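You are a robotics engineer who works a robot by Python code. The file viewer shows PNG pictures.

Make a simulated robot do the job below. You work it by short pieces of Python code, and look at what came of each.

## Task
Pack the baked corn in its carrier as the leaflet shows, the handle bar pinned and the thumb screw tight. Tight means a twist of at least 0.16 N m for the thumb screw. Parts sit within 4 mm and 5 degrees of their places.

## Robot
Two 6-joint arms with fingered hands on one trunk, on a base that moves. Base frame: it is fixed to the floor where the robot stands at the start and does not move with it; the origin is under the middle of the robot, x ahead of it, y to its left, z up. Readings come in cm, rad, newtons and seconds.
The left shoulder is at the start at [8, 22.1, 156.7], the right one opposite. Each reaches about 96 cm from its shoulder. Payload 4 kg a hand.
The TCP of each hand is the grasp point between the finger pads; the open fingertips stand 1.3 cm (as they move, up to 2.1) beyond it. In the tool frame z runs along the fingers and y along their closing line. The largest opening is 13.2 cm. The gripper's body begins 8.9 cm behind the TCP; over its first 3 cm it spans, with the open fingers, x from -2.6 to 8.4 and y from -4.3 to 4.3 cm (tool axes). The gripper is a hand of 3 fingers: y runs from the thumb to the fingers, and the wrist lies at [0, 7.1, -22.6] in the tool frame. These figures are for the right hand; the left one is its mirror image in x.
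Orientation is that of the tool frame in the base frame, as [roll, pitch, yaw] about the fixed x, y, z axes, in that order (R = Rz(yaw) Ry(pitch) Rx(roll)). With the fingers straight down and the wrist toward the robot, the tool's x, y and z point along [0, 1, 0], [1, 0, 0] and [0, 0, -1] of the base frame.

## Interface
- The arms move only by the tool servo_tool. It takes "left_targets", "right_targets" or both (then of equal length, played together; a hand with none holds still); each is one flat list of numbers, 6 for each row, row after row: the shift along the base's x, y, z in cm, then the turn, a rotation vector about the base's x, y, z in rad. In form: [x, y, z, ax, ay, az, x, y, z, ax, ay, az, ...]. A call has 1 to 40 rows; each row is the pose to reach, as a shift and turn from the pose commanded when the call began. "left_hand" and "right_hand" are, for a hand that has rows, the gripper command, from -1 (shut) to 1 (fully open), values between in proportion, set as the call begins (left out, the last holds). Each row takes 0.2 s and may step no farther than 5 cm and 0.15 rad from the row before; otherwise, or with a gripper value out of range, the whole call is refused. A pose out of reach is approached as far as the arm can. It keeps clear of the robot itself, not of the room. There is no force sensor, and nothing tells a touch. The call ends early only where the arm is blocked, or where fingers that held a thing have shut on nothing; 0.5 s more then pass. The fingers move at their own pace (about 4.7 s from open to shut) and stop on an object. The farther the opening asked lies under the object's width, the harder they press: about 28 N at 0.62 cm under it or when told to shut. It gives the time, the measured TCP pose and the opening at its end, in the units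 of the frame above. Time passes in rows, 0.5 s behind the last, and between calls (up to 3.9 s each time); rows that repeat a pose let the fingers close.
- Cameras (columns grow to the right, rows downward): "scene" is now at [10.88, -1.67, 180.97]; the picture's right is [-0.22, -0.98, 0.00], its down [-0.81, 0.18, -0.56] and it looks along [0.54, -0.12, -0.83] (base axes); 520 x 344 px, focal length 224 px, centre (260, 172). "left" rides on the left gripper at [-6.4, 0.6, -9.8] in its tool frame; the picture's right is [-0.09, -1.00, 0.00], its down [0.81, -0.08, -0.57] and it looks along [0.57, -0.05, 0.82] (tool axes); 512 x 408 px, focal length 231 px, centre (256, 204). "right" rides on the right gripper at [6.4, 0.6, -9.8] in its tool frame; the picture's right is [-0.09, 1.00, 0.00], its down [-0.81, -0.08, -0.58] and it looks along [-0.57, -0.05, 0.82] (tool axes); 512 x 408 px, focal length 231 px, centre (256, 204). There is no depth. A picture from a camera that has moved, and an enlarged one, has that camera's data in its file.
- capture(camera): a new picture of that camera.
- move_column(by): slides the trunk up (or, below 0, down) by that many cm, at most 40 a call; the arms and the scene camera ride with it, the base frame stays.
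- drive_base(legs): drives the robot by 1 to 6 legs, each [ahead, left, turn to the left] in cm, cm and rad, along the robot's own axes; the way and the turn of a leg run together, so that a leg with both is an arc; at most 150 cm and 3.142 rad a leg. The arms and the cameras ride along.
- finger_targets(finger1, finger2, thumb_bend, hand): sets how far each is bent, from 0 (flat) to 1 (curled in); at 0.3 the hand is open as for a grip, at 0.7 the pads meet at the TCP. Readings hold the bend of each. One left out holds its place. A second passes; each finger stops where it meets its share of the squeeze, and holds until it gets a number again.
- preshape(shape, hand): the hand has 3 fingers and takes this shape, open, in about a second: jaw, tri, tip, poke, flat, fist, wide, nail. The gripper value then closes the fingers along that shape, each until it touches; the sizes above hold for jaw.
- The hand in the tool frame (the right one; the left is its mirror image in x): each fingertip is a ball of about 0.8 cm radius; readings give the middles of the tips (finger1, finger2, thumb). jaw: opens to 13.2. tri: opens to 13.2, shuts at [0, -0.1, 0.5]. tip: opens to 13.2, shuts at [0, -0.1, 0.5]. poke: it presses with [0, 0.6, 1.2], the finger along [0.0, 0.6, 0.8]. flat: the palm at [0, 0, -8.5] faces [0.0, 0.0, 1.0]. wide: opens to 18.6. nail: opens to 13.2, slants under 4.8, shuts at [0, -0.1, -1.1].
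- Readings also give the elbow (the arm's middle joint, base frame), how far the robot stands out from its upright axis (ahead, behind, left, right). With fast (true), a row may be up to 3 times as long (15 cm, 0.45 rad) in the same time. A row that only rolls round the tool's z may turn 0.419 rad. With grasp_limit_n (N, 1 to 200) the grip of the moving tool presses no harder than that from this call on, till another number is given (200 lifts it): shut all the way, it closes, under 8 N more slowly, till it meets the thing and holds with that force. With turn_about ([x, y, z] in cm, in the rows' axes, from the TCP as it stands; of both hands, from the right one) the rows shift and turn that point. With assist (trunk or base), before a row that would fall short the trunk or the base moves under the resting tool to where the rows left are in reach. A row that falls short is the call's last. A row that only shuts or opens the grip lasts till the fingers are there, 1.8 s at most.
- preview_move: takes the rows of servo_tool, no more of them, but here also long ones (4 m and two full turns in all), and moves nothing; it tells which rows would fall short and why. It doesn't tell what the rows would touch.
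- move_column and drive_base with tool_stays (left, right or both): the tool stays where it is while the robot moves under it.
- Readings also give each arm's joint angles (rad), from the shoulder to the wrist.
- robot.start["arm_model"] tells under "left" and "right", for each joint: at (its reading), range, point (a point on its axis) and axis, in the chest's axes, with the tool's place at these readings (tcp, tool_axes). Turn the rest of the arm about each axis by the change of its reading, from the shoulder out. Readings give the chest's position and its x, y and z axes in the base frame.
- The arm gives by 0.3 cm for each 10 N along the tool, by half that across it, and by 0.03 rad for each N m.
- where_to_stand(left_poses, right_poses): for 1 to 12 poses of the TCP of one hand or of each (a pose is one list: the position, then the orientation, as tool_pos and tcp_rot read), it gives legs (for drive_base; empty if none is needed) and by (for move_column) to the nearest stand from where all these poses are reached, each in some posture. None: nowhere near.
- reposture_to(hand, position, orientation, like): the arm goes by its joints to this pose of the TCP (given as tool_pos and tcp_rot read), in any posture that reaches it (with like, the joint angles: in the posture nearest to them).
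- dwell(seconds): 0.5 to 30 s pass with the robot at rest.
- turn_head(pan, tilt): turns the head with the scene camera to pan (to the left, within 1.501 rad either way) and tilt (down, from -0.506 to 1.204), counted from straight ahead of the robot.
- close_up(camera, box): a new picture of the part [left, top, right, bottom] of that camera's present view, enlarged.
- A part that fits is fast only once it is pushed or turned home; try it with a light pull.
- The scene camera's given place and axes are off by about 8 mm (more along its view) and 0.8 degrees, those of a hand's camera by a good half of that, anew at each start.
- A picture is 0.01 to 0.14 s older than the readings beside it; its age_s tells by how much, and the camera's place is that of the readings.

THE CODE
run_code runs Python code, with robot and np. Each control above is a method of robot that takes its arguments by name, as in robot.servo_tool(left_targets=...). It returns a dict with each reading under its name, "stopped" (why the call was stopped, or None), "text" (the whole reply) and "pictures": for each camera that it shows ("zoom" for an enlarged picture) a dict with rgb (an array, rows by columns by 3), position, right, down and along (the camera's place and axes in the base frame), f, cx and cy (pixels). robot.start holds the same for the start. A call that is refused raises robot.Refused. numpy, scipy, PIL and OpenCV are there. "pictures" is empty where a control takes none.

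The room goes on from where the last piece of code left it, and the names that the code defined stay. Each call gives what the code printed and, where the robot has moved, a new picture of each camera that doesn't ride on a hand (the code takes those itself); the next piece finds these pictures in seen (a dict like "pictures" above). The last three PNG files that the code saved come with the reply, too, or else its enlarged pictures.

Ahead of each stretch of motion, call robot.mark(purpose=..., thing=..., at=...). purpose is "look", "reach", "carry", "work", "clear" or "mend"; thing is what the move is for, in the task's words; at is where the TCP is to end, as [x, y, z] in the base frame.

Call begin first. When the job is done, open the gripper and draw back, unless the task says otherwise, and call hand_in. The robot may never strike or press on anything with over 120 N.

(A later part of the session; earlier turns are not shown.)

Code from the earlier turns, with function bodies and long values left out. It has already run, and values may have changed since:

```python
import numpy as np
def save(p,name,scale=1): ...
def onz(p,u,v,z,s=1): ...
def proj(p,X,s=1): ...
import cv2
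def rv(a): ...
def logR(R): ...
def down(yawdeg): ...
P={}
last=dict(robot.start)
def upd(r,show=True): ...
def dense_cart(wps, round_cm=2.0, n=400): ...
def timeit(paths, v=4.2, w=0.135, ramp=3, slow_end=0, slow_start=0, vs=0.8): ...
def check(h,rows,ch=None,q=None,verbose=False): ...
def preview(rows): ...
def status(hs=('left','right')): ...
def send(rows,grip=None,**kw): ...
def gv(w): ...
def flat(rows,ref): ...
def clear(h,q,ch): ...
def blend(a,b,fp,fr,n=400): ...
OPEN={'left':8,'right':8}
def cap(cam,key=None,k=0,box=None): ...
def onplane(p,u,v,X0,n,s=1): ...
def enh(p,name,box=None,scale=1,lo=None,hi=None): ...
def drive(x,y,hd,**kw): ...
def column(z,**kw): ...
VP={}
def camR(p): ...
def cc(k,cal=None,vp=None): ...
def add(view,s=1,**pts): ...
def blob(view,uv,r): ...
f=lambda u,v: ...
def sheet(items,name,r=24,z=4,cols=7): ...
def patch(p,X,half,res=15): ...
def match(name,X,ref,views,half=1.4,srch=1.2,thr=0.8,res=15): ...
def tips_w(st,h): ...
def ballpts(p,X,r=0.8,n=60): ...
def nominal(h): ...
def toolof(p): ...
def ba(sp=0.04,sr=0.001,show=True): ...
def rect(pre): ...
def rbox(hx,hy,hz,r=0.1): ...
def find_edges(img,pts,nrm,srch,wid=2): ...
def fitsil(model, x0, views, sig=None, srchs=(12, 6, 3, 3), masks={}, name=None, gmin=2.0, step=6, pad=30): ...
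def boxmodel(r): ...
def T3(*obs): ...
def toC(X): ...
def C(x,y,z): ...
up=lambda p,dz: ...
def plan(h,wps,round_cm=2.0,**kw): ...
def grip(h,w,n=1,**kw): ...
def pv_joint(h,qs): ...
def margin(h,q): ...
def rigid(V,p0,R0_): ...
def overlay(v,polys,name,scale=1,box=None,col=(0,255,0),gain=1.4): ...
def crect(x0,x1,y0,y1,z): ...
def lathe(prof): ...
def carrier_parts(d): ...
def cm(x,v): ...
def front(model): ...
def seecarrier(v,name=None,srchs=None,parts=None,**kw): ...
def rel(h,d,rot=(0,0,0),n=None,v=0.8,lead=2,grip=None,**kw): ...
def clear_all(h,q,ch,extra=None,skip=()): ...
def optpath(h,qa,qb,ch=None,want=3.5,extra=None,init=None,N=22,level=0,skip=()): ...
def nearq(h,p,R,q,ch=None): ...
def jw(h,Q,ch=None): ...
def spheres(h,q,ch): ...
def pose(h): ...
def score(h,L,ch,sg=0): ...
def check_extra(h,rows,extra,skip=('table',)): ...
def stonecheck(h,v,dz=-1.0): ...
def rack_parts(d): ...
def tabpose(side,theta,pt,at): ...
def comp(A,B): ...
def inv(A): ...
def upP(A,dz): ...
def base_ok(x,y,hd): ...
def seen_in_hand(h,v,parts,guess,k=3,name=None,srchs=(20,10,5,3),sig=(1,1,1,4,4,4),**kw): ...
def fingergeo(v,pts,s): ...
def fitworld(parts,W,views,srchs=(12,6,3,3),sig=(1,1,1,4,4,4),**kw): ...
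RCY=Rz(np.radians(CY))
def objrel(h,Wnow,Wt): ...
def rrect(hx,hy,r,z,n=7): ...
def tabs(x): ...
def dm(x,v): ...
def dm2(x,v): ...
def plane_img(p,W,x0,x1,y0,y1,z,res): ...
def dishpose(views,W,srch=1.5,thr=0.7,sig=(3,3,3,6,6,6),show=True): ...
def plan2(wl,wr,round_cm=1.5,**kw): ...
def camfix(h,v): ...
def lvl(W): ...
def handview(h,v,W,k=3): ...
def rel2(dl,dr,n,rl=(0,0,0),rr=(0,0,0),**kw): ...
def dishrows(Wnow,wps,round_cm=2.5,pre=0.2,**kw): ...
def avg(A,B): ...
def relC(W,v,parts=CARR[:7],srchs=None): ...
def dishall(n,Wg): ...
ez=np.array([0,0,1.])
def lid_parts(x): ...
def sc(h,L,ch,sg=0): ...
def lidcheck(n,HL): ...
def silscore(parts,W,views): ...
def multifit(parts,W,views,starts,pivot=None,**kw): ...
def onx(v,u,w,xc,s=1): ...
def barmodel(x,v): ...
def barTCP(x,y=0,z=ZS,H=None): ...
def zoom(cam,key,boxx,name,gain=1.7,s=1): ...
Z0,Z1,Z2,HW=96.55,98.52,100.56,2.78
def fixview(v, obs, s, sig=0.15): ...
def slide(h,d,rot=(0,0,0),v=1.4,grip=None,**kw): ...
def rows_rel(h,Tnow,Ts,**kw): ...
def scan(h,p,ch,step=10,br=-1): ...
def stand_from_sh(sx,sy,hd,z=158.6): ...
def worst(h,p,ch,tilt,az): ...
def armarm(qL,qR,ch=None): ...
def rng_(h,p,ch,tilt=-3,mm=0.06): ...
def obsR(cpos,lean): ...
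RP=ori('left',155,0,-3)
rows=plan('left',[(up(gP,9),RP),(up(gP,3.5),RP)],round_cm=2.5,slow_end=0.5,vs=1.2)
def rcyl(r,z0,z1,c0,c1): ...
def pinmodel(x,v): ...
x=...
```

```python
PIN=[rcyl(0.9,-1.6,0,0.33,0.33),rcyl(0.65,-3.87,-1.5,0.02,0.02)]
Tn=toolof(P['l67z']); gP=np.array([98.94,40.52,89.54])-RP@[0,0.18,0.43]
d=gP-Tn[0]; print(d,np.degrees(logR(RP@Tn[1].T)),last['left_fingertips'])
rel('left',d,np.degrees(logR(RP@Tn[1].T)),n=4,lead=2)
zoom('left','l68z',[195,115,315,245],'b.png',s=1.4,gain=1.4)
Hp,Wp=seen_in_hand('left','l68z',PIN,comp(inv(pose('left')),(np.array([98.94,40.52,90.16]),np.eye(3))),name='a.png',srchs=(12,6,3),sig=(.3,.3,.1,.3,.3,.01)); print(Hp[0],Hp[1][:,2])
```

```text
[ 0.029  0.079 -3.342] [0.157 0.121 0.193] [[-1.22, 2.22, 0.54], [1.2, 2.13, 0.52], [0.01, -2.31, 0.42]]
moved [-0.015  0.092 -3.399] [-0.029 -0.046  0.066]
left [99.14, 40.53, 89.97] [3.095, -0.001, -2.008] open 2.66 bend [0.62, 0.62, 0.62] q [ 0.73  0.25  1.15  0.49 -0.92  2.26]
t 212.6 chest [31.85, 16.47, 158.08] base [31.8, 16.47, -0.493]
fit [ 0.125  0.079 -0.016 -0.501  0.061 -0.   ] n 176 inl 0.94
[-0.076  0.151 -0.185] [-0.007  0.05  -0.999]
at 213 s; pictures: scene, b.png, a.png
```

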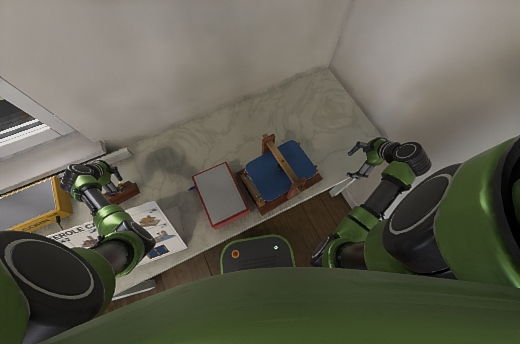

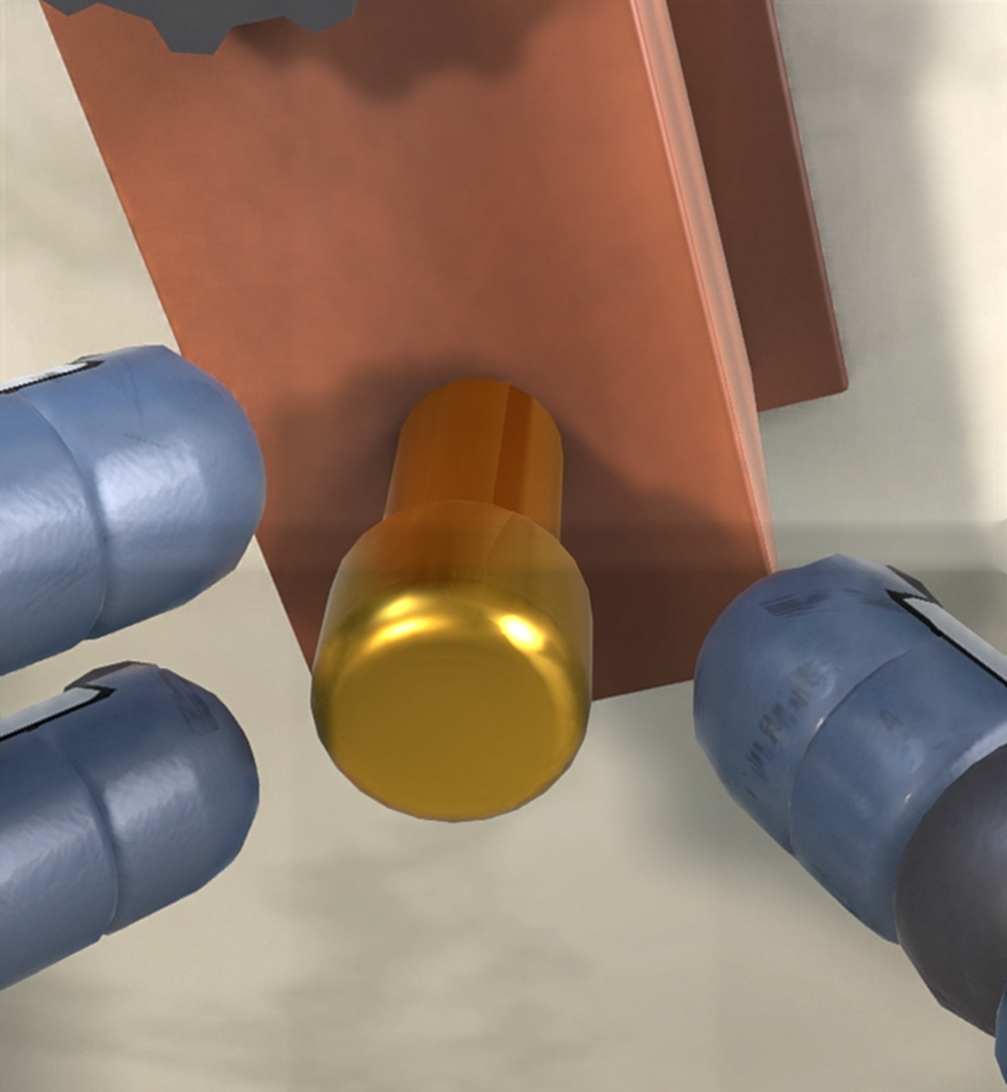

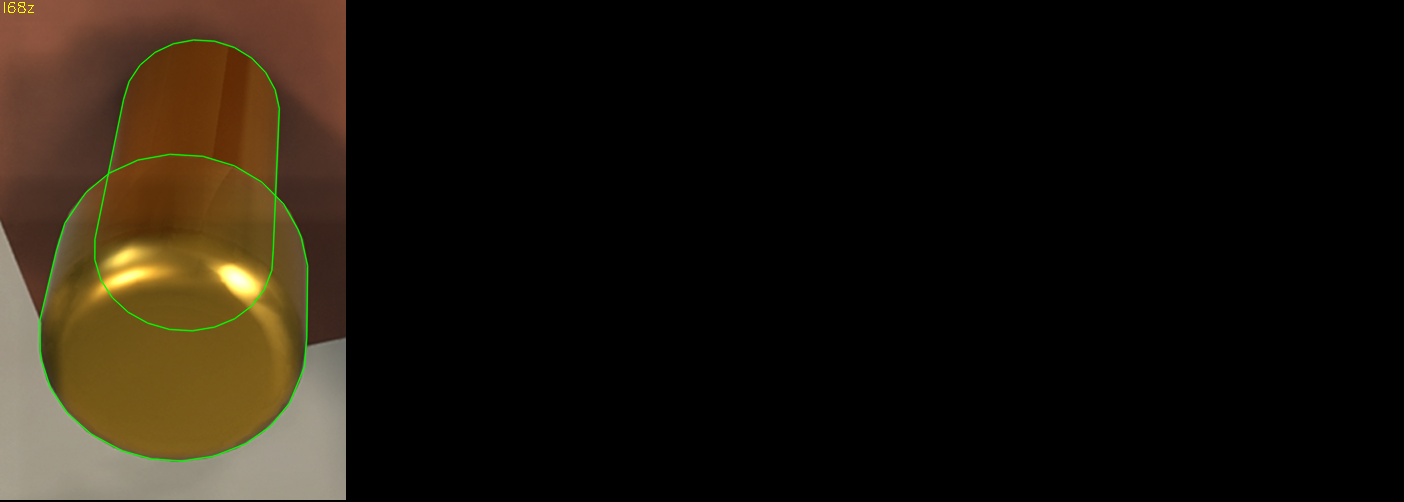

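```python
def closeon(h,d,n=4,w=0,**kw):
    r=upd(robot.servo_tool(**{h+'_targets':[float(x) for t in [1]*n for x in np.r_[d,0,0,0]],h+'_hand':float(max(-1,gv(w)))},**kw)); status([h]); print(last[h+'_fingertips'],r.get('stopped')); OPEN[h]=last[h+'_opening']
closeon('left',RP@[-0.07,0,0],n=3,grasp_limit_n=12)
zoom('left','l69z',[195,115,315,245],'b.png',s=1.4,gain=1.4)
Hp,Wp=seen_in_hand('left','l69z',PIN,Hp,name='a.png',srchs=(12,6,3),sig=(.3,.3,.1,2,2,.01)); print(Hp[0],Hp[1][:,2])
```

```text
left [99.17, 40.42, 89.94] [3.095, -0.001, -2.008] open 0.63 bend [0.69, 0.66, 0.68] q [ 0.73  0.25  1.15  0.5  -0.92  2.26]
t 214.3 chest [31.84, 16.46, 158.08] base [31.8, 16.47, -0.493]
[[-1.15, 1.03, 0.57], [1.12, 1.47, 0.56], [0.01, -1.06, 0.42]] None
fit [-0.086 -0.076  0.022  1.197  0.576  0.   ] n 87 inl 0.64
[ 0.03   0.197 -0.205] [ 0.008  0.032 -0.999]
at 214 s; pictures: scene, b.png, a.png
```

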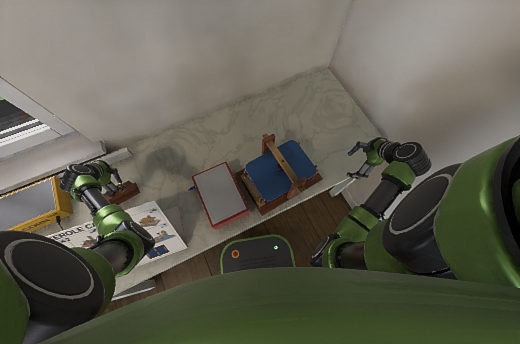

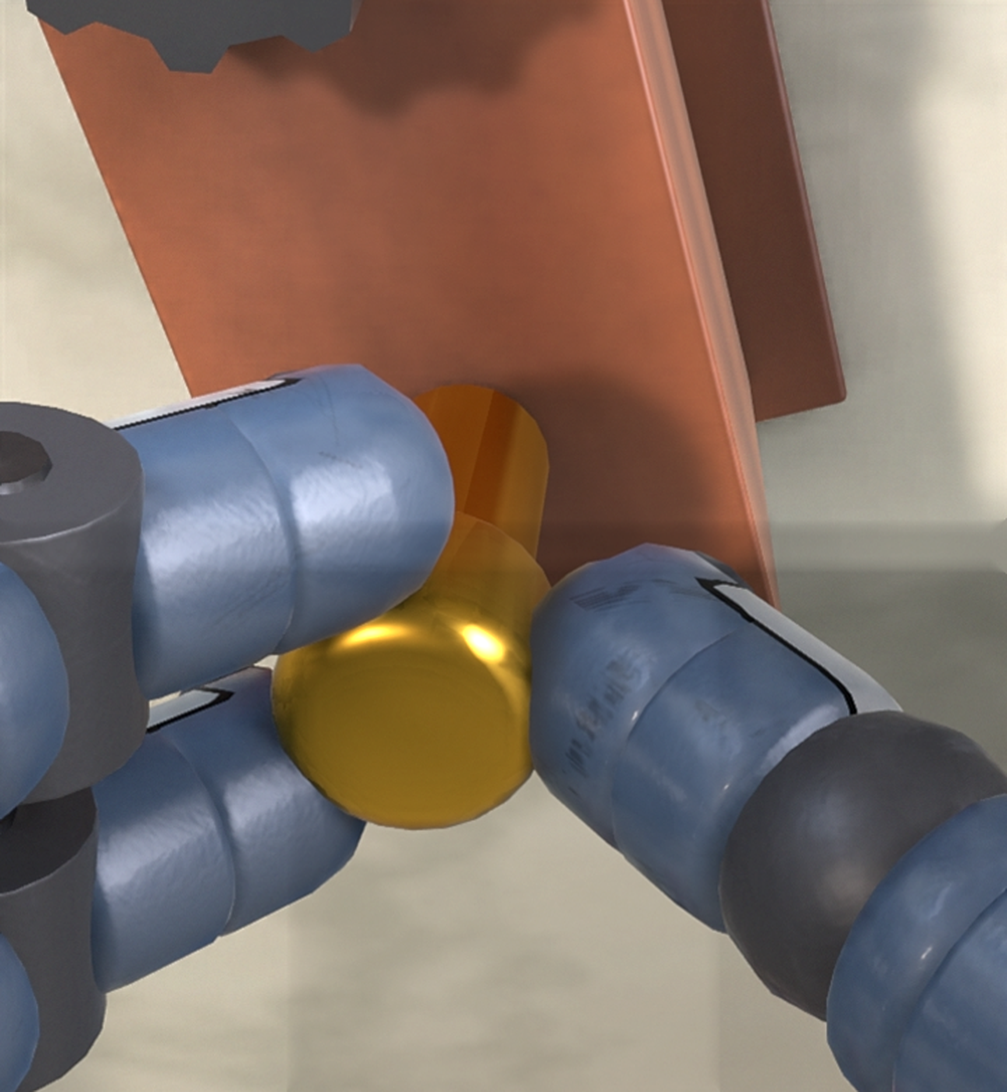

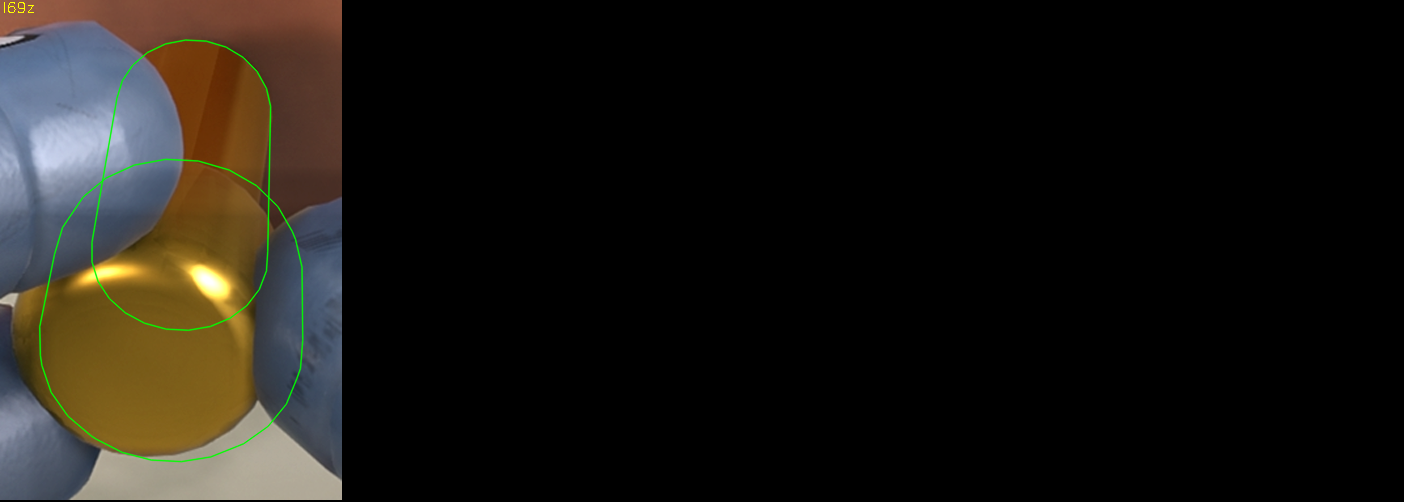

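```python
def poly_mask(polys,s):
    def f(pt):
        return np.array([not any(cv2.pointPolygonTest(np.float32(pl),(float(p[0]*s),float(p[1]*s)),False)>=0 for pl in polys) for p in pt])
    return f
MK=poly_mask([[(0,400),(350,350),(440,400),(470,490),(430,590),(280,665),(0,820)],[(520,640),(545,575),(640,530),(1007,700),(1007,1092),(700,950),(525,770)]],1.4)
g=(np.array([-0.04,0.44,-0.2]),rv([np.radians(3),0,0])@comp(inv((gP,RP)),(np.zeros(3),np.eye(3)))[1])
Hp,Wp=seen_in_hand('left','l69z',PIN,g,name='a.png',srchs=(10,6,3),sig=(.3,.3,.05,3,3,.01),masks={'l69z':MK},gmin=1.0); print(Hp[0],Hp[1][:,2],Wp[0],Wp[1][:,2])
print(last['text'])
```

```text
fit [ 0.013 -0.047 -0.004  0.326  0.821 -0.   ] n 103 inl 0.88
[-0.003  0.408 -0.198] [-0.001  0.089 -0.996] [98.919 40.768 90.145] [-0.035  0.02   0.999]
time_s: 214.3
left_tool_pos: [99.17, 40.42, 89.94]
left_tcp_rot: [3.095, -0.001, -2.008]
left_opening: 0.63
left_shape: jaw
left_bend: [0.69, 0.66, 0.68]
left_fingertips: [[-1.15, 1.03, 0.57], [1.12, 1.47, 0.56], [0.01, -1.06, 0.42]]
left_joint angles: [0.73, 0.248, 0.0, 1.147, 0.497, -0.923, 2.258]
left_elbow: [61.95, 35.22, 122.44]
right_tool_pos: [45.56, -36.82, 104.0]
right_tcp_rot: [-3.136, 0.349, -2.297]
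right_opening: 6.96
right_shape: jaw
right_bend: [0.49, 0.49, 0.49]
right_fingertips: [[1.17, 4.24, 0.52], [-1.21, 4.25, 0.45], [-0.01, -4.39, 0.49]]
right_joint angles: [0.871, -0.162, 0.0, 1.979, 0.649, -1.389, 2.658]
right_elbow: [27.82, -4.36, 120.67]
left joints allow a turn about the tool's z of: [1.571, -0.349]
trunk travel left (down, up): [-83.3, 0.7]
robot x, y, heading: [31.8, 16.47, -0.493]
stands out: [54.3, 29.0, 61.9, 52.8]
chest position: [31.84, 16.46, 158.08]
chest axes: [[0.8818, -0.4716, -0.0016], [0.4716, 0.8818, -0.0003], [0.0016, -0.0005, 1.0]]
head pan, tilt: [-0.15, 1.201]
at 214 s; pictures: a.png
```

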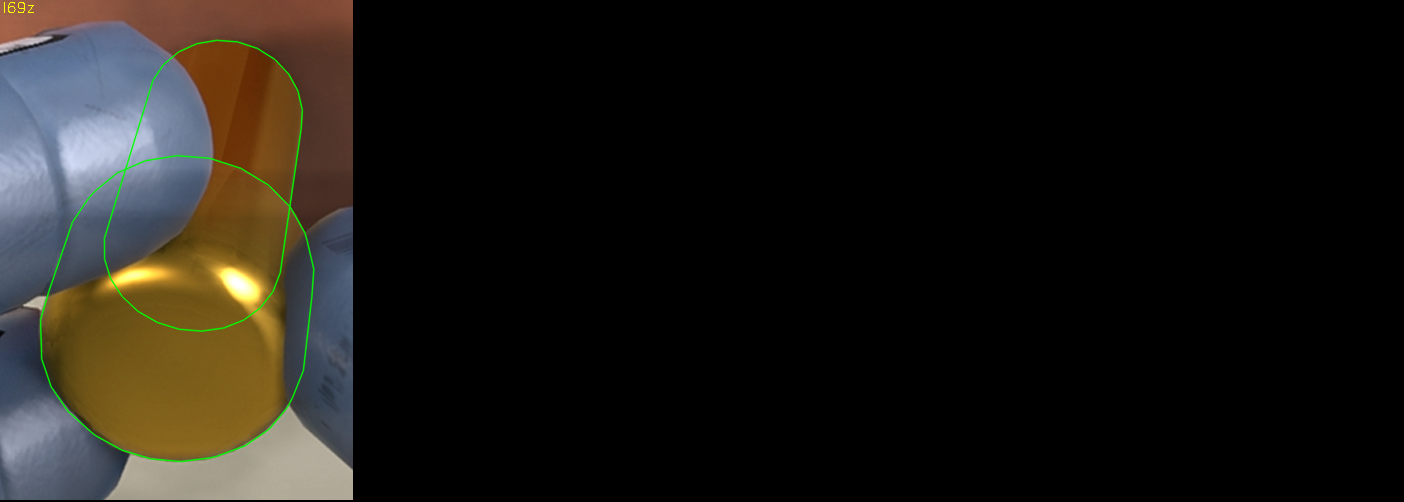

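```python
robot.mark(purpose='carry',thing='first pin',at=[float(x) for x in C(12.7,-0.4,102.1)])
slide('left',np.array([-0.03,0.016,1])*5.0,v=1.1)
print(last['left_fingertips'])
zoom('left','l70z',[195,95,315,245],'b.png',s=1.4,gain=1.4); zoom('scene','s70',[85,160,150,215],'c.png',s=3);
zoom('right','r70z',[275,265,345,335],'a.png',s=3)
```

```text
moved(C) [-0.227  0.093  4.915] [0.136 0.163 0.467] at [29.24  62.765 94.848] None
left [99.06, 40.6, 94.81] [3.09, 0.0, -2.0] open 0.63 bend [0.69, 0.66, 0.68] q [ 0.73  0.21  1.35  0.44 -1.06  2.35]
t 215.9 chest [31.83, 16.47, 158.08] base [31.8, 16.47, -0.493]
[[-1.15, 1.03, 0.57], [1.12, 1.47, 0.56], [0.01, -1.06, 0.42]]
at 216 s; pictures: scene, b.png, c.png, a.png
```

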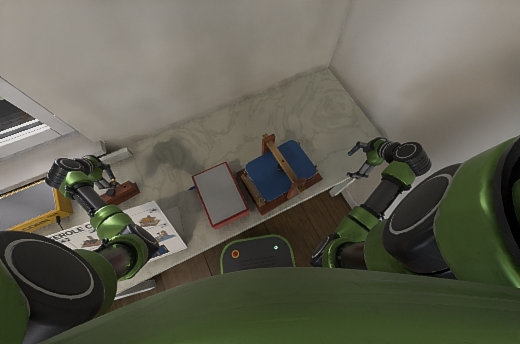

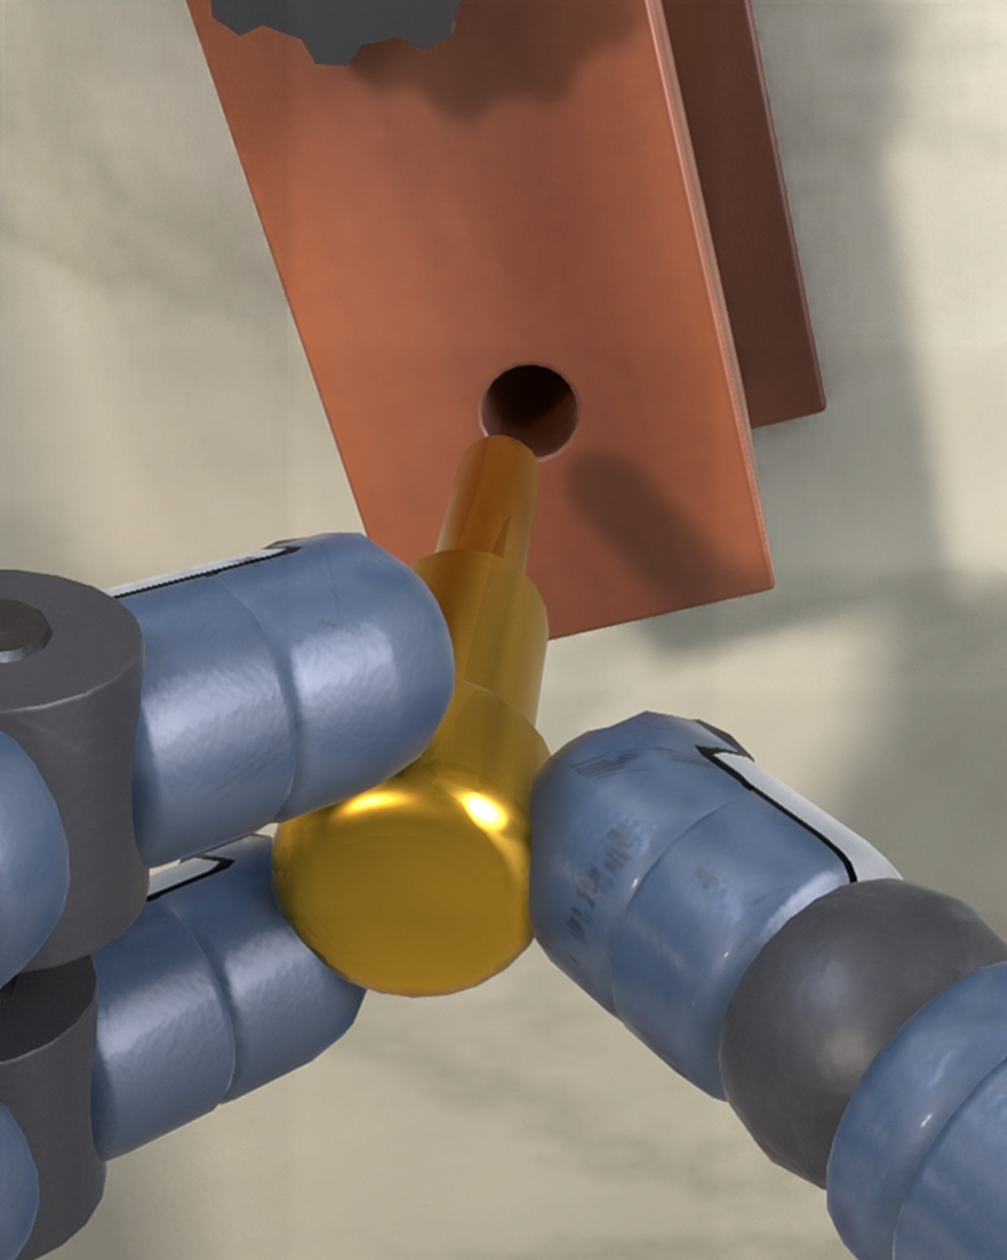

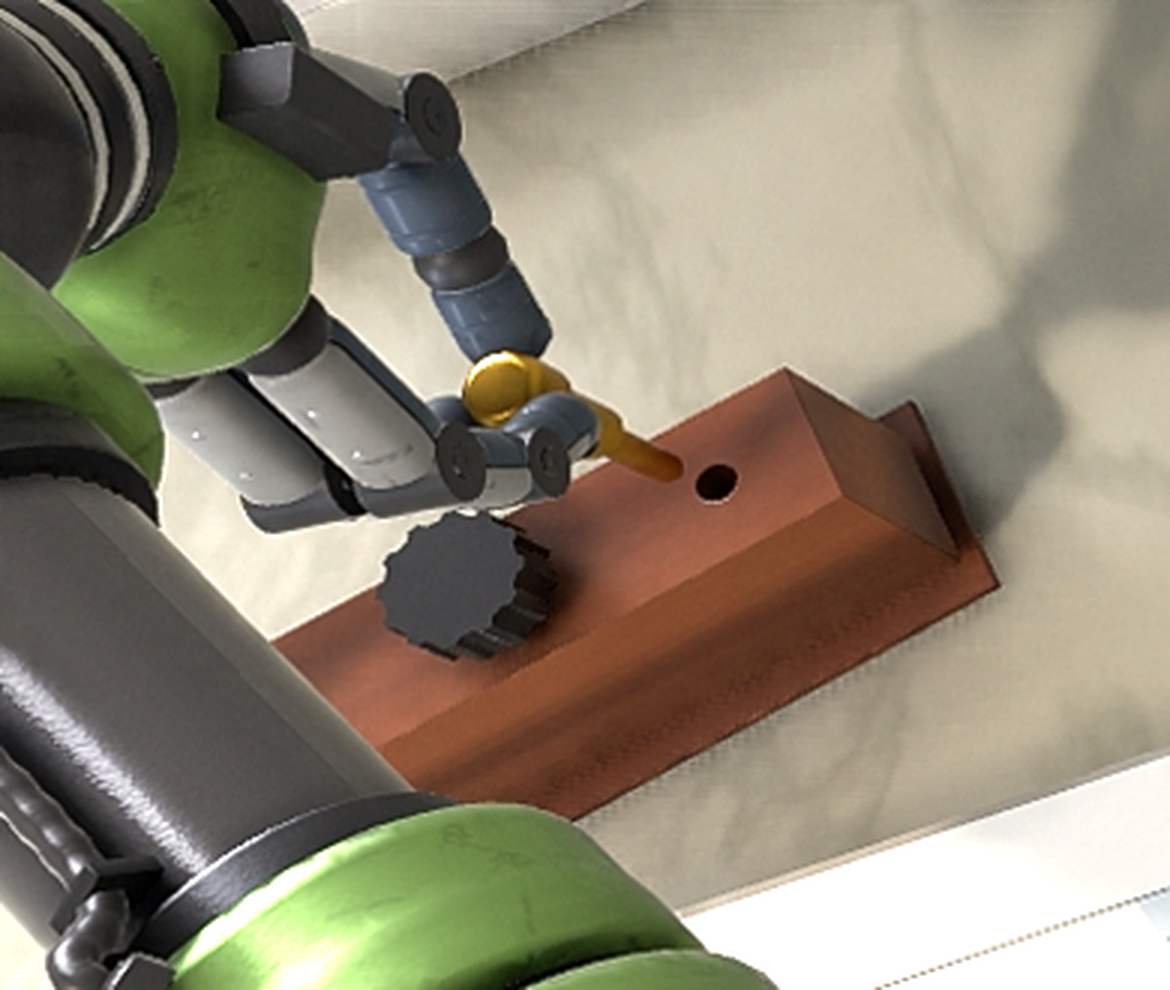

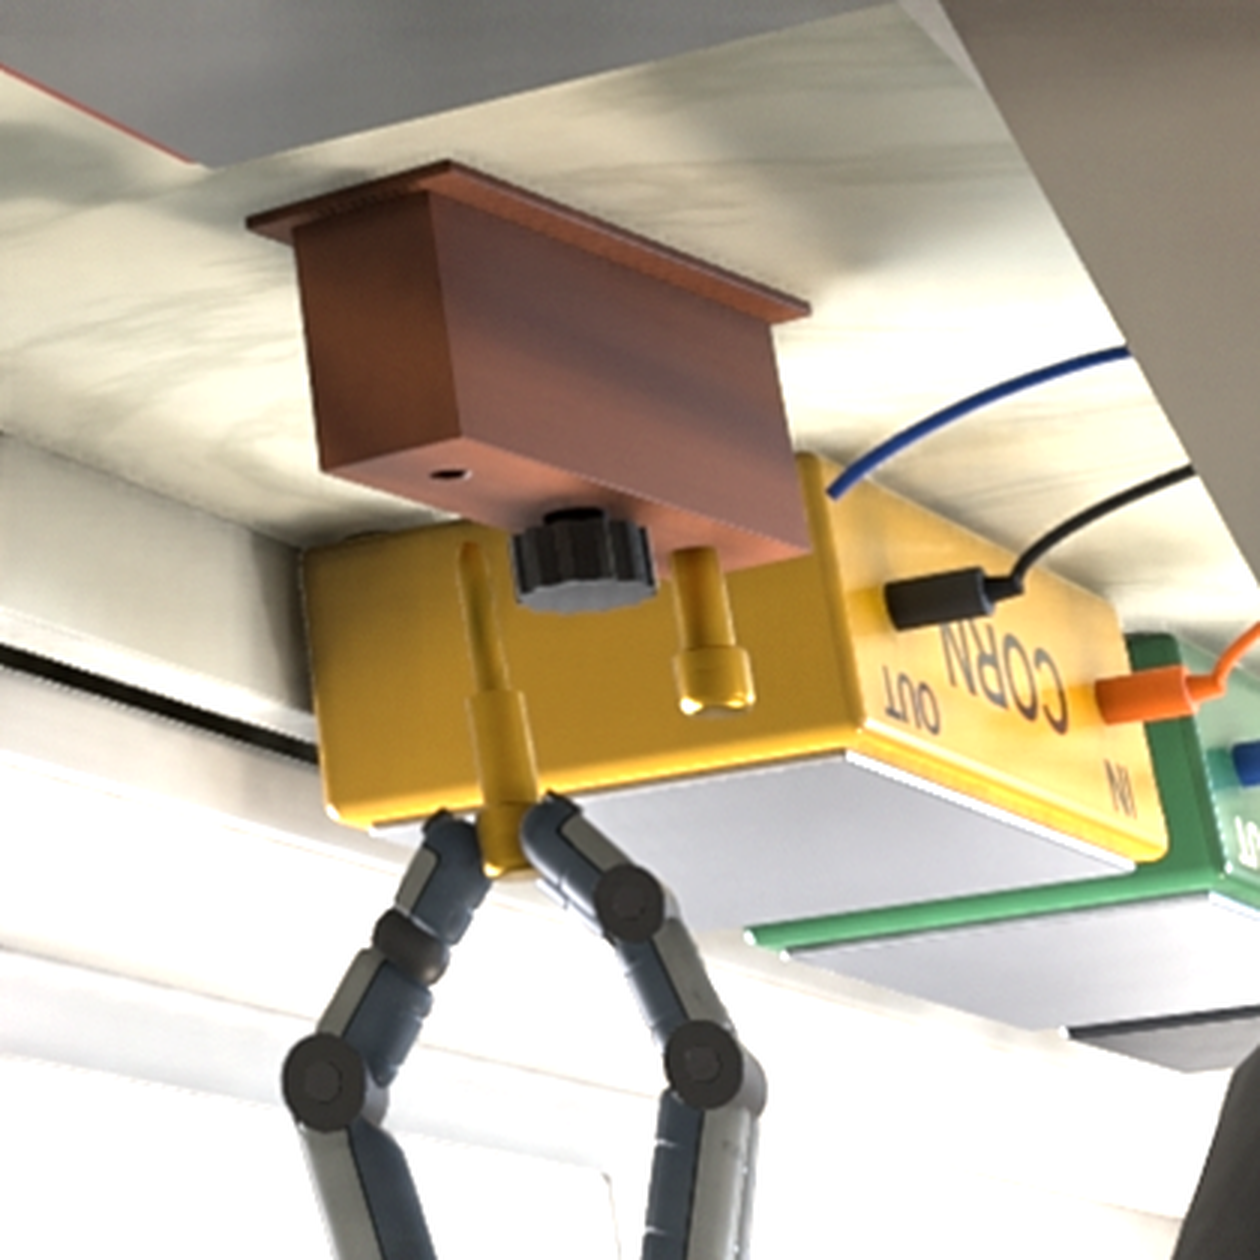

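```python
def pinparts(L=7.3,rs=0.4,tl=0.55,rt=0.22,hh=1.55,nk=3.9):
    return [rcyl(0.9,-hh,0,0.2,0.33),rcyl(0.65,-nk,-hh+.1,0.02,0.02),lathe([(rs,-nk+.1),(rs,-L+tl),(rt,-L)])]
MK2=poly_mask([[(0,568),(350,518),(440,568),(470,658),(430,758),(280,833),(0,988)],[(520,808),(545,743),(640,698),(1007,868),(1007,1260),(700,1118),(525,938)]],1.4)
W0=comp(toolof(P['l70z']),Hp)
def pm(x,v):
    o=W0[0]+x[:3]; R=rv(np.radians([x[3],x[4],0]))@W0[1]
    if v=='r70z': o=o+[x[9],0,x[10]]
    if v=='s70': o=o+[x[11],x[12],0]
    return [a@R.T+o for a in pinparts(x[5],x[6],x[7],x[8])]
for v,uv,s in (('r70z',(498,692),3),('r70z',(469,542),3),('s70',(494,384),3)): print(v,uv,proj(cc(v),np.array([W0[0]+W0[1]@[0,0,z] for z in(0,-3.9,-7.3)]))*s)
x=fitsil(pm,[0,0,0,0,0,7.3,0.4,0.55,0.22,0,0,0,0],['l70z','r70z','s70'],sig=[.1,.1,.05,1,1,.2,.03,.1,.05,.3,.3,.2,.2],srchs=(6,4,3,2),name='a.png',step=3,masks={'l70z':MK2},gmin=1.0)
```

```text
r70z (498, 692) [[530.87  892.693]
 [498.999 707.505]
 [472.438 553.168]]
r70z (469, 542) [[530.87  892.693]
 [498.999 707.505]
 [472.438 553.168]]
s70 (494, 384) [[486.187 388.596]
 [588.833 436.669]
 [671.963 475.603]]
fit [-0.038 -0.07  -0.092  0.83  -0.331  7.337  0.384  0.46   0.201  0.015 -0.144  0.071 -0.092] n 499 inl 0.96
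at 216 s; pictures: a.png
```

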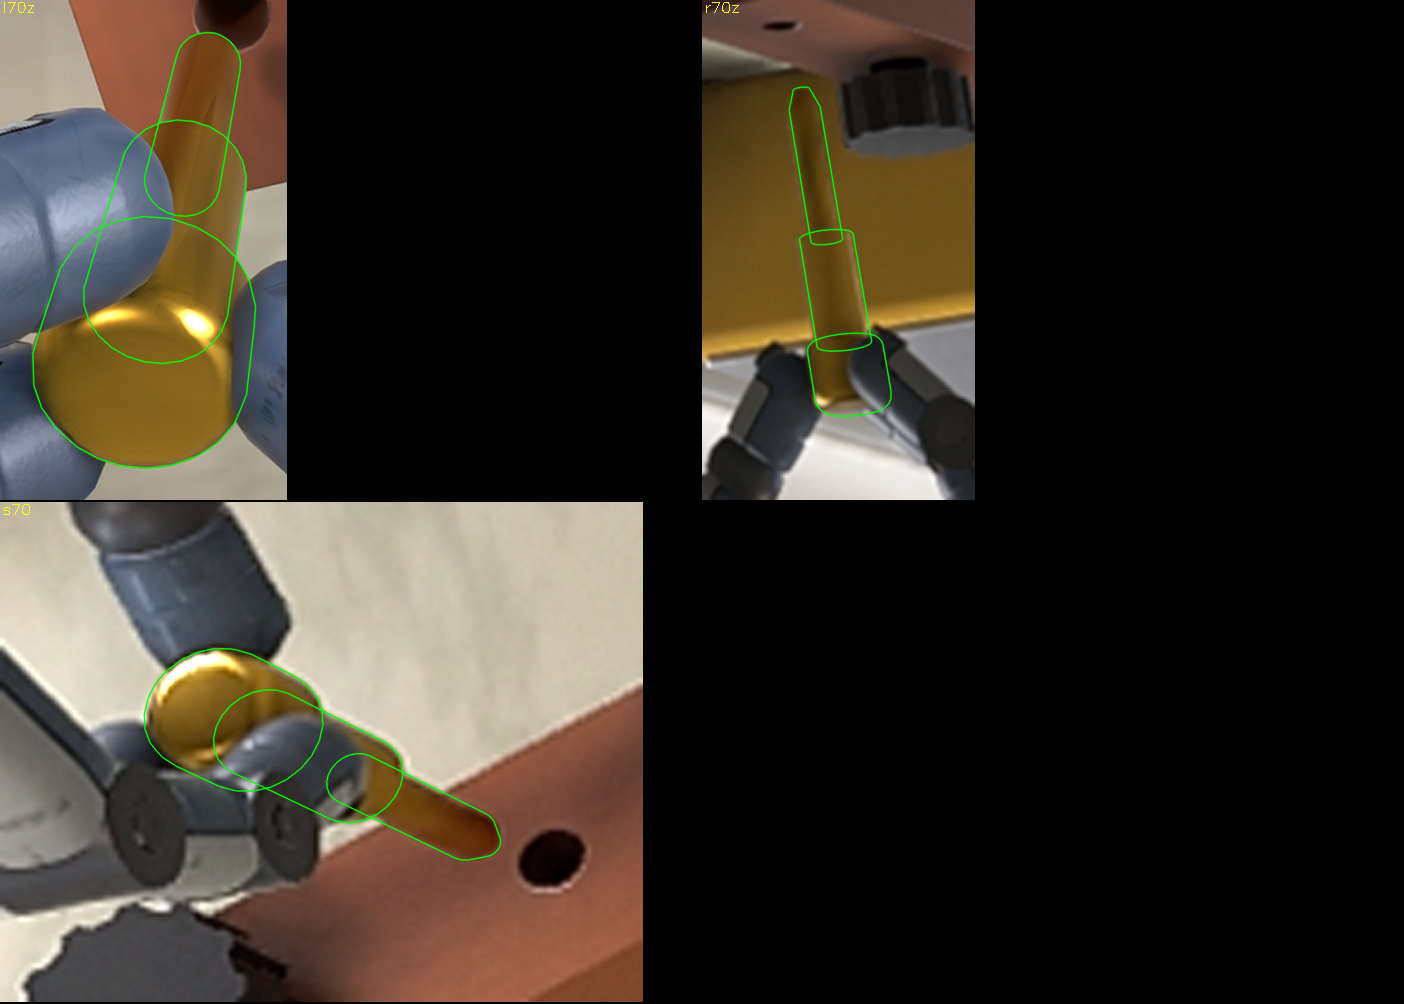

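```python
PIN=pinparts(7.33,0.39,0.46,0.2)
Wp=(W0[0]+x[:3],rv(np.radians([x[3],x[4],0]))@W0[1]); Hp=comp(inv(toolof(P['l70z'])),Wp); print(Hp[0],Hp[1][:,2])
def upright(H,psi,top):
    R=down(psi); a=R@H[1][:,2]; c=np.cross(a,ez); R=rv(c/max(1e-9,np.linalg.norm(c))*np.arcsin(np.linalg.norm(c)))@R
    return np.array(top)-R@H[0],R
ZB=98.36; p0,R0=pose('left'); OPEN['left']=1
exP=np.array([np.r_[Hp[0]+Hp[1]@[0,0,-z],0.45] for z in(3,5,6.9)])
wps=[(up(p0,4),R0),upright(Hp,84,C(13.4,0.6,ZB+7.33+4.5)),upright(Hp,80,C(12.78,0,ZB+7.33+0.7))]
rows=plan('left',wps,round_cm=1.5,slow_end=0.8,vs=0.9); check_extra('left',rows['left'],exP); preview(rows)
for p,R in rows['left'][-7:]: print(toC(p+R@(Hp[0]+Hp[1]@[0,0,-7.33])))
```

```text
[ 0.076  0.409 -0.106] [ 0.015  0.088 -0.996]
left 21 rows; margin(j,row) (0.42, 5, 11) clear (4.4, 'tip-postB', 20) maxstep 0.09 sing 1.09 q_end [-0.54  0.5   1.25  0.41 -1.29  2.41]
load (-1.0, 'pins', 0)
every row is in reach
left fingertips at the last pose, as now bent (base frame): [[77.6, -19.8, 105.9], [75.3, -19.0, 105.9], [76.1, -21.6, 105.9]]
[ 16.21   11.85  100.835]
[ 15.244   7.986 101.531]
[ 14.287   4.157 102.217]
[ 13.545   1.371 102.331]
[ 13.113   0.38  100.972]
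[12.921  0.146 99.906]
[12.78 -0.   99.06]
at 216 s; pictures: scene
```

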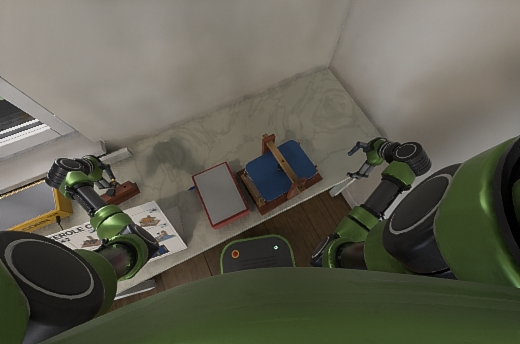

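```python
check_extra('left',rows['left'][:-4],exP,skip=('table','pins','holder'))
send(rows)
zoom('left','l71z',[185,95,325,245],'a.png',s=1.4,gain=1.5); zoom('right','r71z',[180,250,260,340],'b.png',s=2.5);
```

```text
load (3.0, 'postB', 16)
left err [ 0.106 -0.096  0.146] [ 0.082  0.157 -0.287]
left [76.34, -20.68, 106.35] [3.053, -0.018, 2.963] open 0.48 bend [0.69, 0.66, 0.69] q [-0.55  0.5   1.26  0.41 -1.3   2.42]
t 221.2 chest [31.9, 16.3, 157.99] base [31.8, 16.47, -0.493]
at 221 s; pictures: scene, a.png, b.png
```

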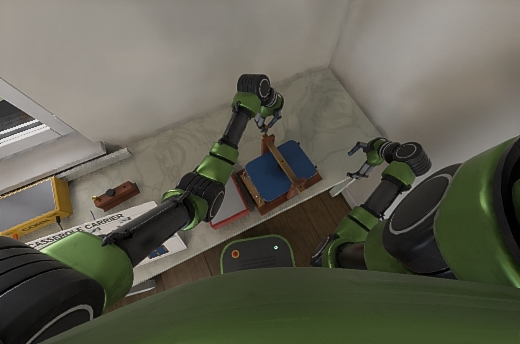

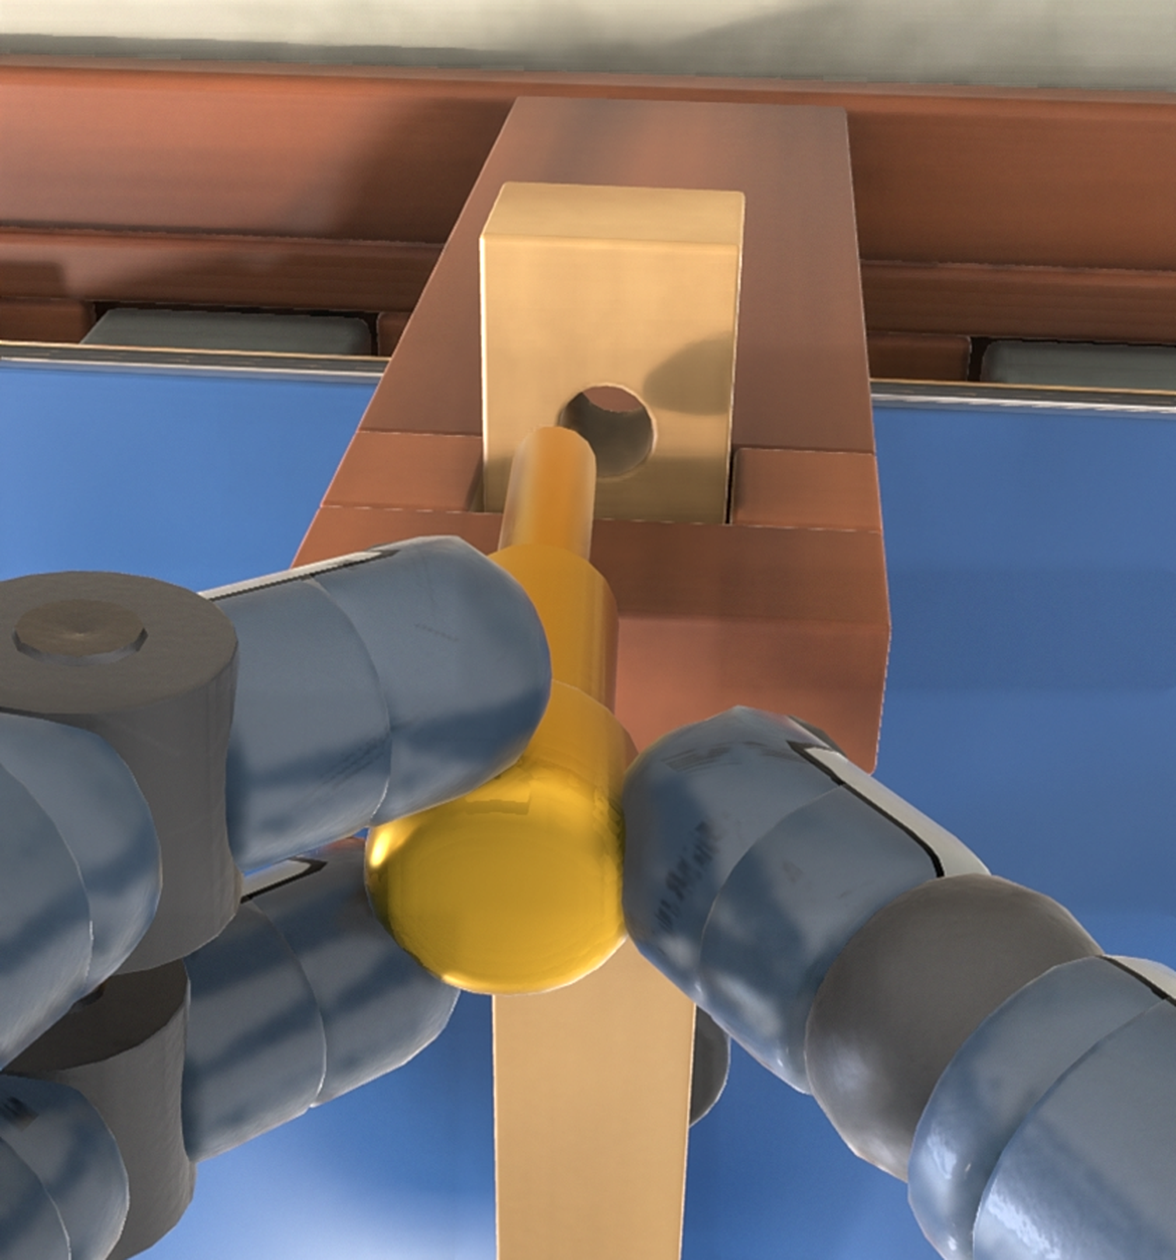

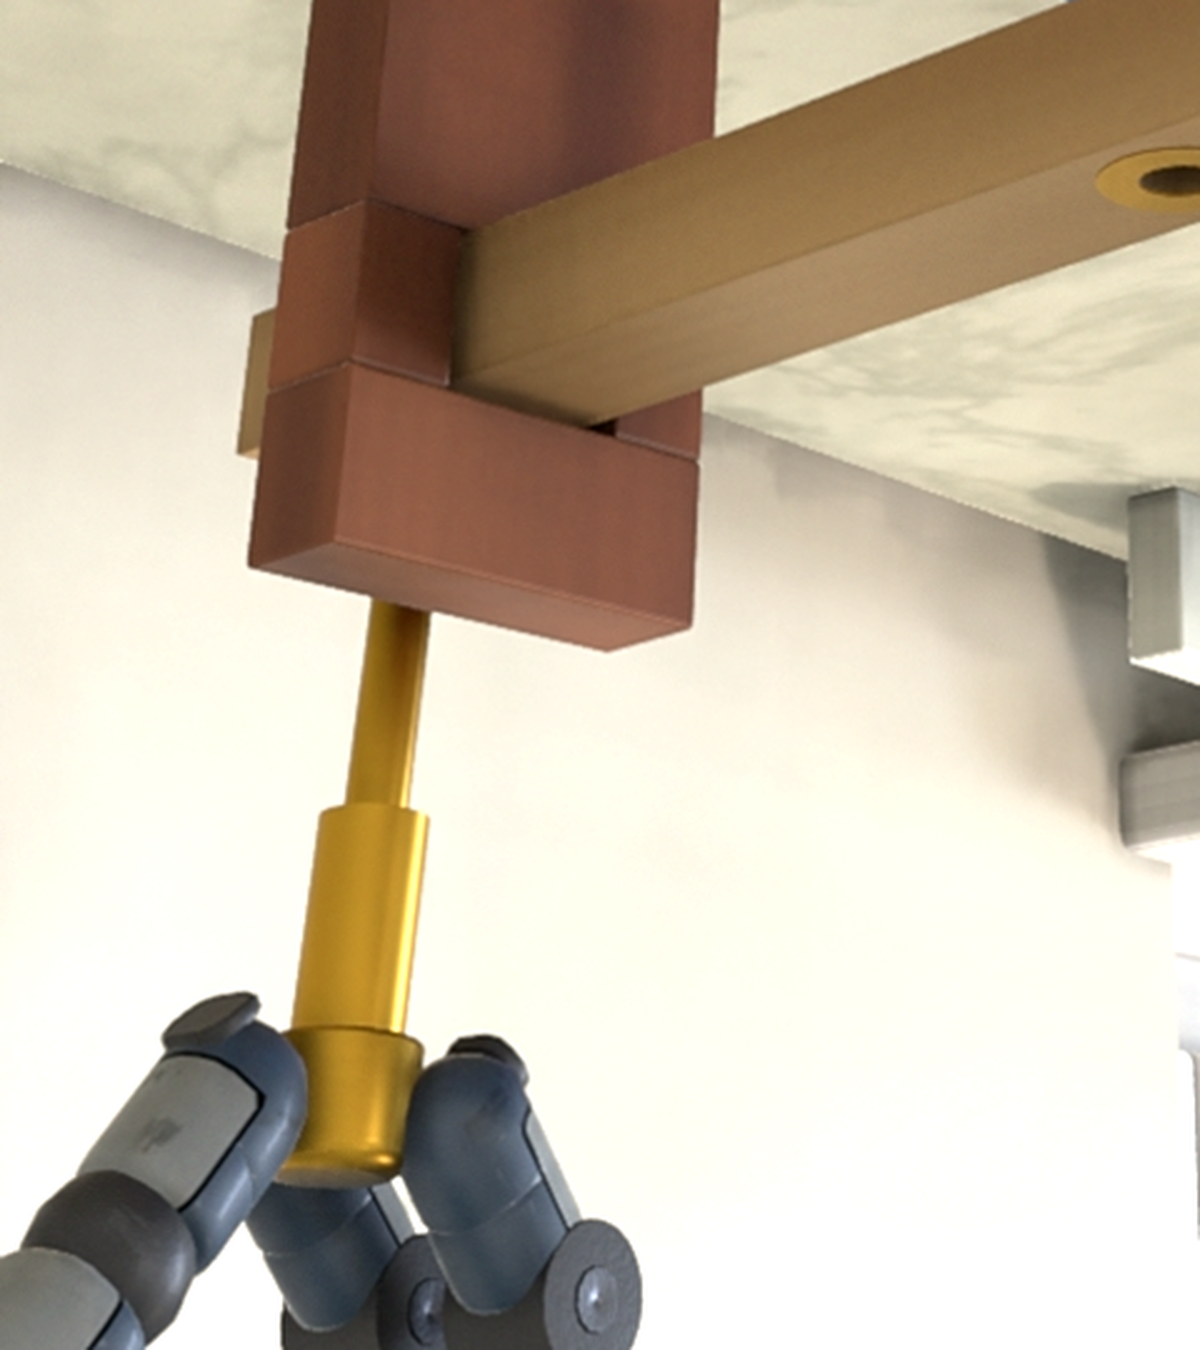

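```python
ROB=[((10.27,-HW,Z0),(366,199)),((11.86,-HW,Z0),(285,232)),((10.27,-HW,Z1),(351,361)),((11.86,-HW,Z1),(267,392)),((10.27,HW,Z1),(699,461)),((10.27,-HW,Z2),(334,541)),((11.86,-HW,Z2),(247,567)),((10.27,HW,Z2),(692,628)),((11.86,HW,Z2),(607,654))]
fixview('r71z',ROB,2.5)
fixview('l71z',[((11.86,HW,Z0),(358,430)),((11.86,-HW,Z0),(877,453)),((11.86,HW,Z1),(320,505)),((11.86,-HW,Z1),(884,531)),((11.86,-HW,Z2),(892,628)),((10.27,-HW,Z2),(877,772)),((14.53,1.2,ZB),(479,237)),((14.53,-1.2,ZB),(744,246))],1.4)
print('hole',toC(onz(cc('l71z'),607/1.4,431/1.4,ZB)))
FM=[[(0,568),(350,518),(440,568),(480,658),(440,758),(280,840),(0,988)],[(525,808),(550,743),(640,692),(1007,868),(1007,1260),(700,1118),(530,938)]]
def fingermask(v):
    b=P[v]; # polygons were drawn for box [195,95], scale 6*1.4
    k=b['f']/231; l=256-b['cx']/k; t=204-b['cy']/k
    return poly_mask([[((u/8.4+195-l)*k,(w/8.4+95-t)*k) for u,w in pl] for pl in FM],1)
def fitpin(vl,vr,H,name='c.png',masks={},srchs=(24,12,6,3,2),parts=None):
    parts=parts or PIN; W=comp(toolof(P[vl]),H); W=(W[0]+VP.get(vl,np.zeros(6))[:3],W[1])
    x=fitsil(rigid(parts,*W),np.zeros(6),[vl,vr],sig=[.3,.3,.3,3,3,.01],srchs=srchs,name=name,step=4,masks={vl:fingermask(vl),**masks},gmin=1.0)
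    W=(W[0]+x[:3],rv(np.radians(x[3:]))@W[1]); L=-parts[-1][:,2].min()
    print('top',toC(W[0]),'tip',toC(W[0]-L*W[1][:,2]),'axis(C) deg',np.degrees(RCY.T@W[1][:,2])[:2])
    Tt=toolof(P[vl]); Tt=(Tt[0]+VP.get(vl,np.zeros(6))[:3],Tt[1]); H=comp(inv(Tt),W); print('in hand',H[0],H[1][:,2]); return H,W,Tt
Hg=(Hp[0]+[0,-0.07,0],rv([np.radians(-3),0,0])@Hp[1])
Hp,Wp,Tt=fitpin('l71z','r71z',Hg,masks={'r71z':lambda pt:pt[:,1]>615/2.5},srchs=(12,6,3,2))
```

```text
r71z shift [-0.114 -0.061  0.166] res [ 0.9 -0.6 -0.1 -0.3  0.1 -0.1 -0.5  0.1  0.8  0.5 -0.5 -0.5 -0.8  0.6  0.6  0.5 -0.4 -0. ]
l71z shift [-0.056  0.104 -0.048] res [ 1.9  0.6  0.3  0.3  3.5  0.   0.2 -0.1  0.5 -1.4 -1.   4.  -0.9 -1.8 -3.9 -1.3]
hole [12.696 -0.023 98.36 ]
fit [ 0.046 -0.019  0.06  -0.12  -0.169 -0.   ] n 394 inl 0.92
top [ 12.832  -0.008 106.586] tip [12.867  0.376 99.266] axis(C) deg [-0.274 -3.002]
in hand [ 0.028  0.334 -0.167] [ 0.018  0.038 -0.999]
at 221 s; pictures: c.png
```

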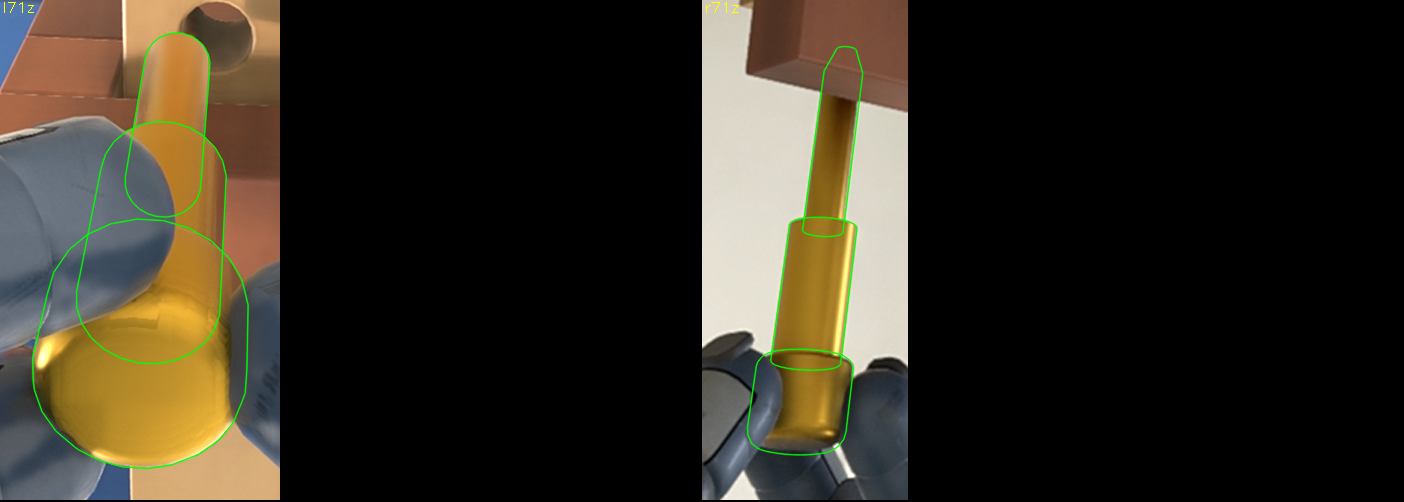

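```python
def pinmove(W,Tt,top,h='left',**kw):
    a=W[1][:,2]; c=np.cross(a,ez); dR=rv(c/max(1e-9,np.linalg.norm(c))*np.arcsin(np.linalg.norm(c)))
    d=np.array(top)+dR@(Tt[0]-W[0])-Tt[0]; print('d(C)',RCY.T@d,np.degrees(logR(dR))); return rel(h,d,np.degrees(logR(dR)),**kw)
cap('left','l72z',k=6,box=[185,95,325,245]); print('change',np.abs(P['l72z']['rgb'].astype(float)-P['l71z']['rgb'])[290:390,350:440].mean())
pinmove(Wp,Tt,C(12.70,-0.02,ZB+7.33+0.15),n=2,lead=2)
print(last['left_fingertips'])
zoom('left','l72z',[185,95,325,245],'a.png',s=1.4,gain=1.5); zoom('right','r72z',[180,250,260,340],'b.png',s=2.5);
```

```text
change 1.0947777777777778
d(C) [-0.133 -0.021 -0.729] [-2.959  0.581  0.   ]
moved [-0.188  0.025 -0.8  ] [-2.779  0.385  0.004]
left [76.13, -20.63, 105.55] [3.101, -0.015, 2.962] open 0.48 bend [0.69, 0.66, 0.69] q [-0.53  0.47  1.28  0.45 -1.26  2.39]
t 222.1 chest [31.9, 16.32, 157.99] base [31.8, 16.47, -0.493]
[[-1.15, 1.03, 0.57], [1.12, 1.47, 0.56], [0.02, -1.13, 0.57]]
at 222 s; pictures: scene, a.png, b.png
```

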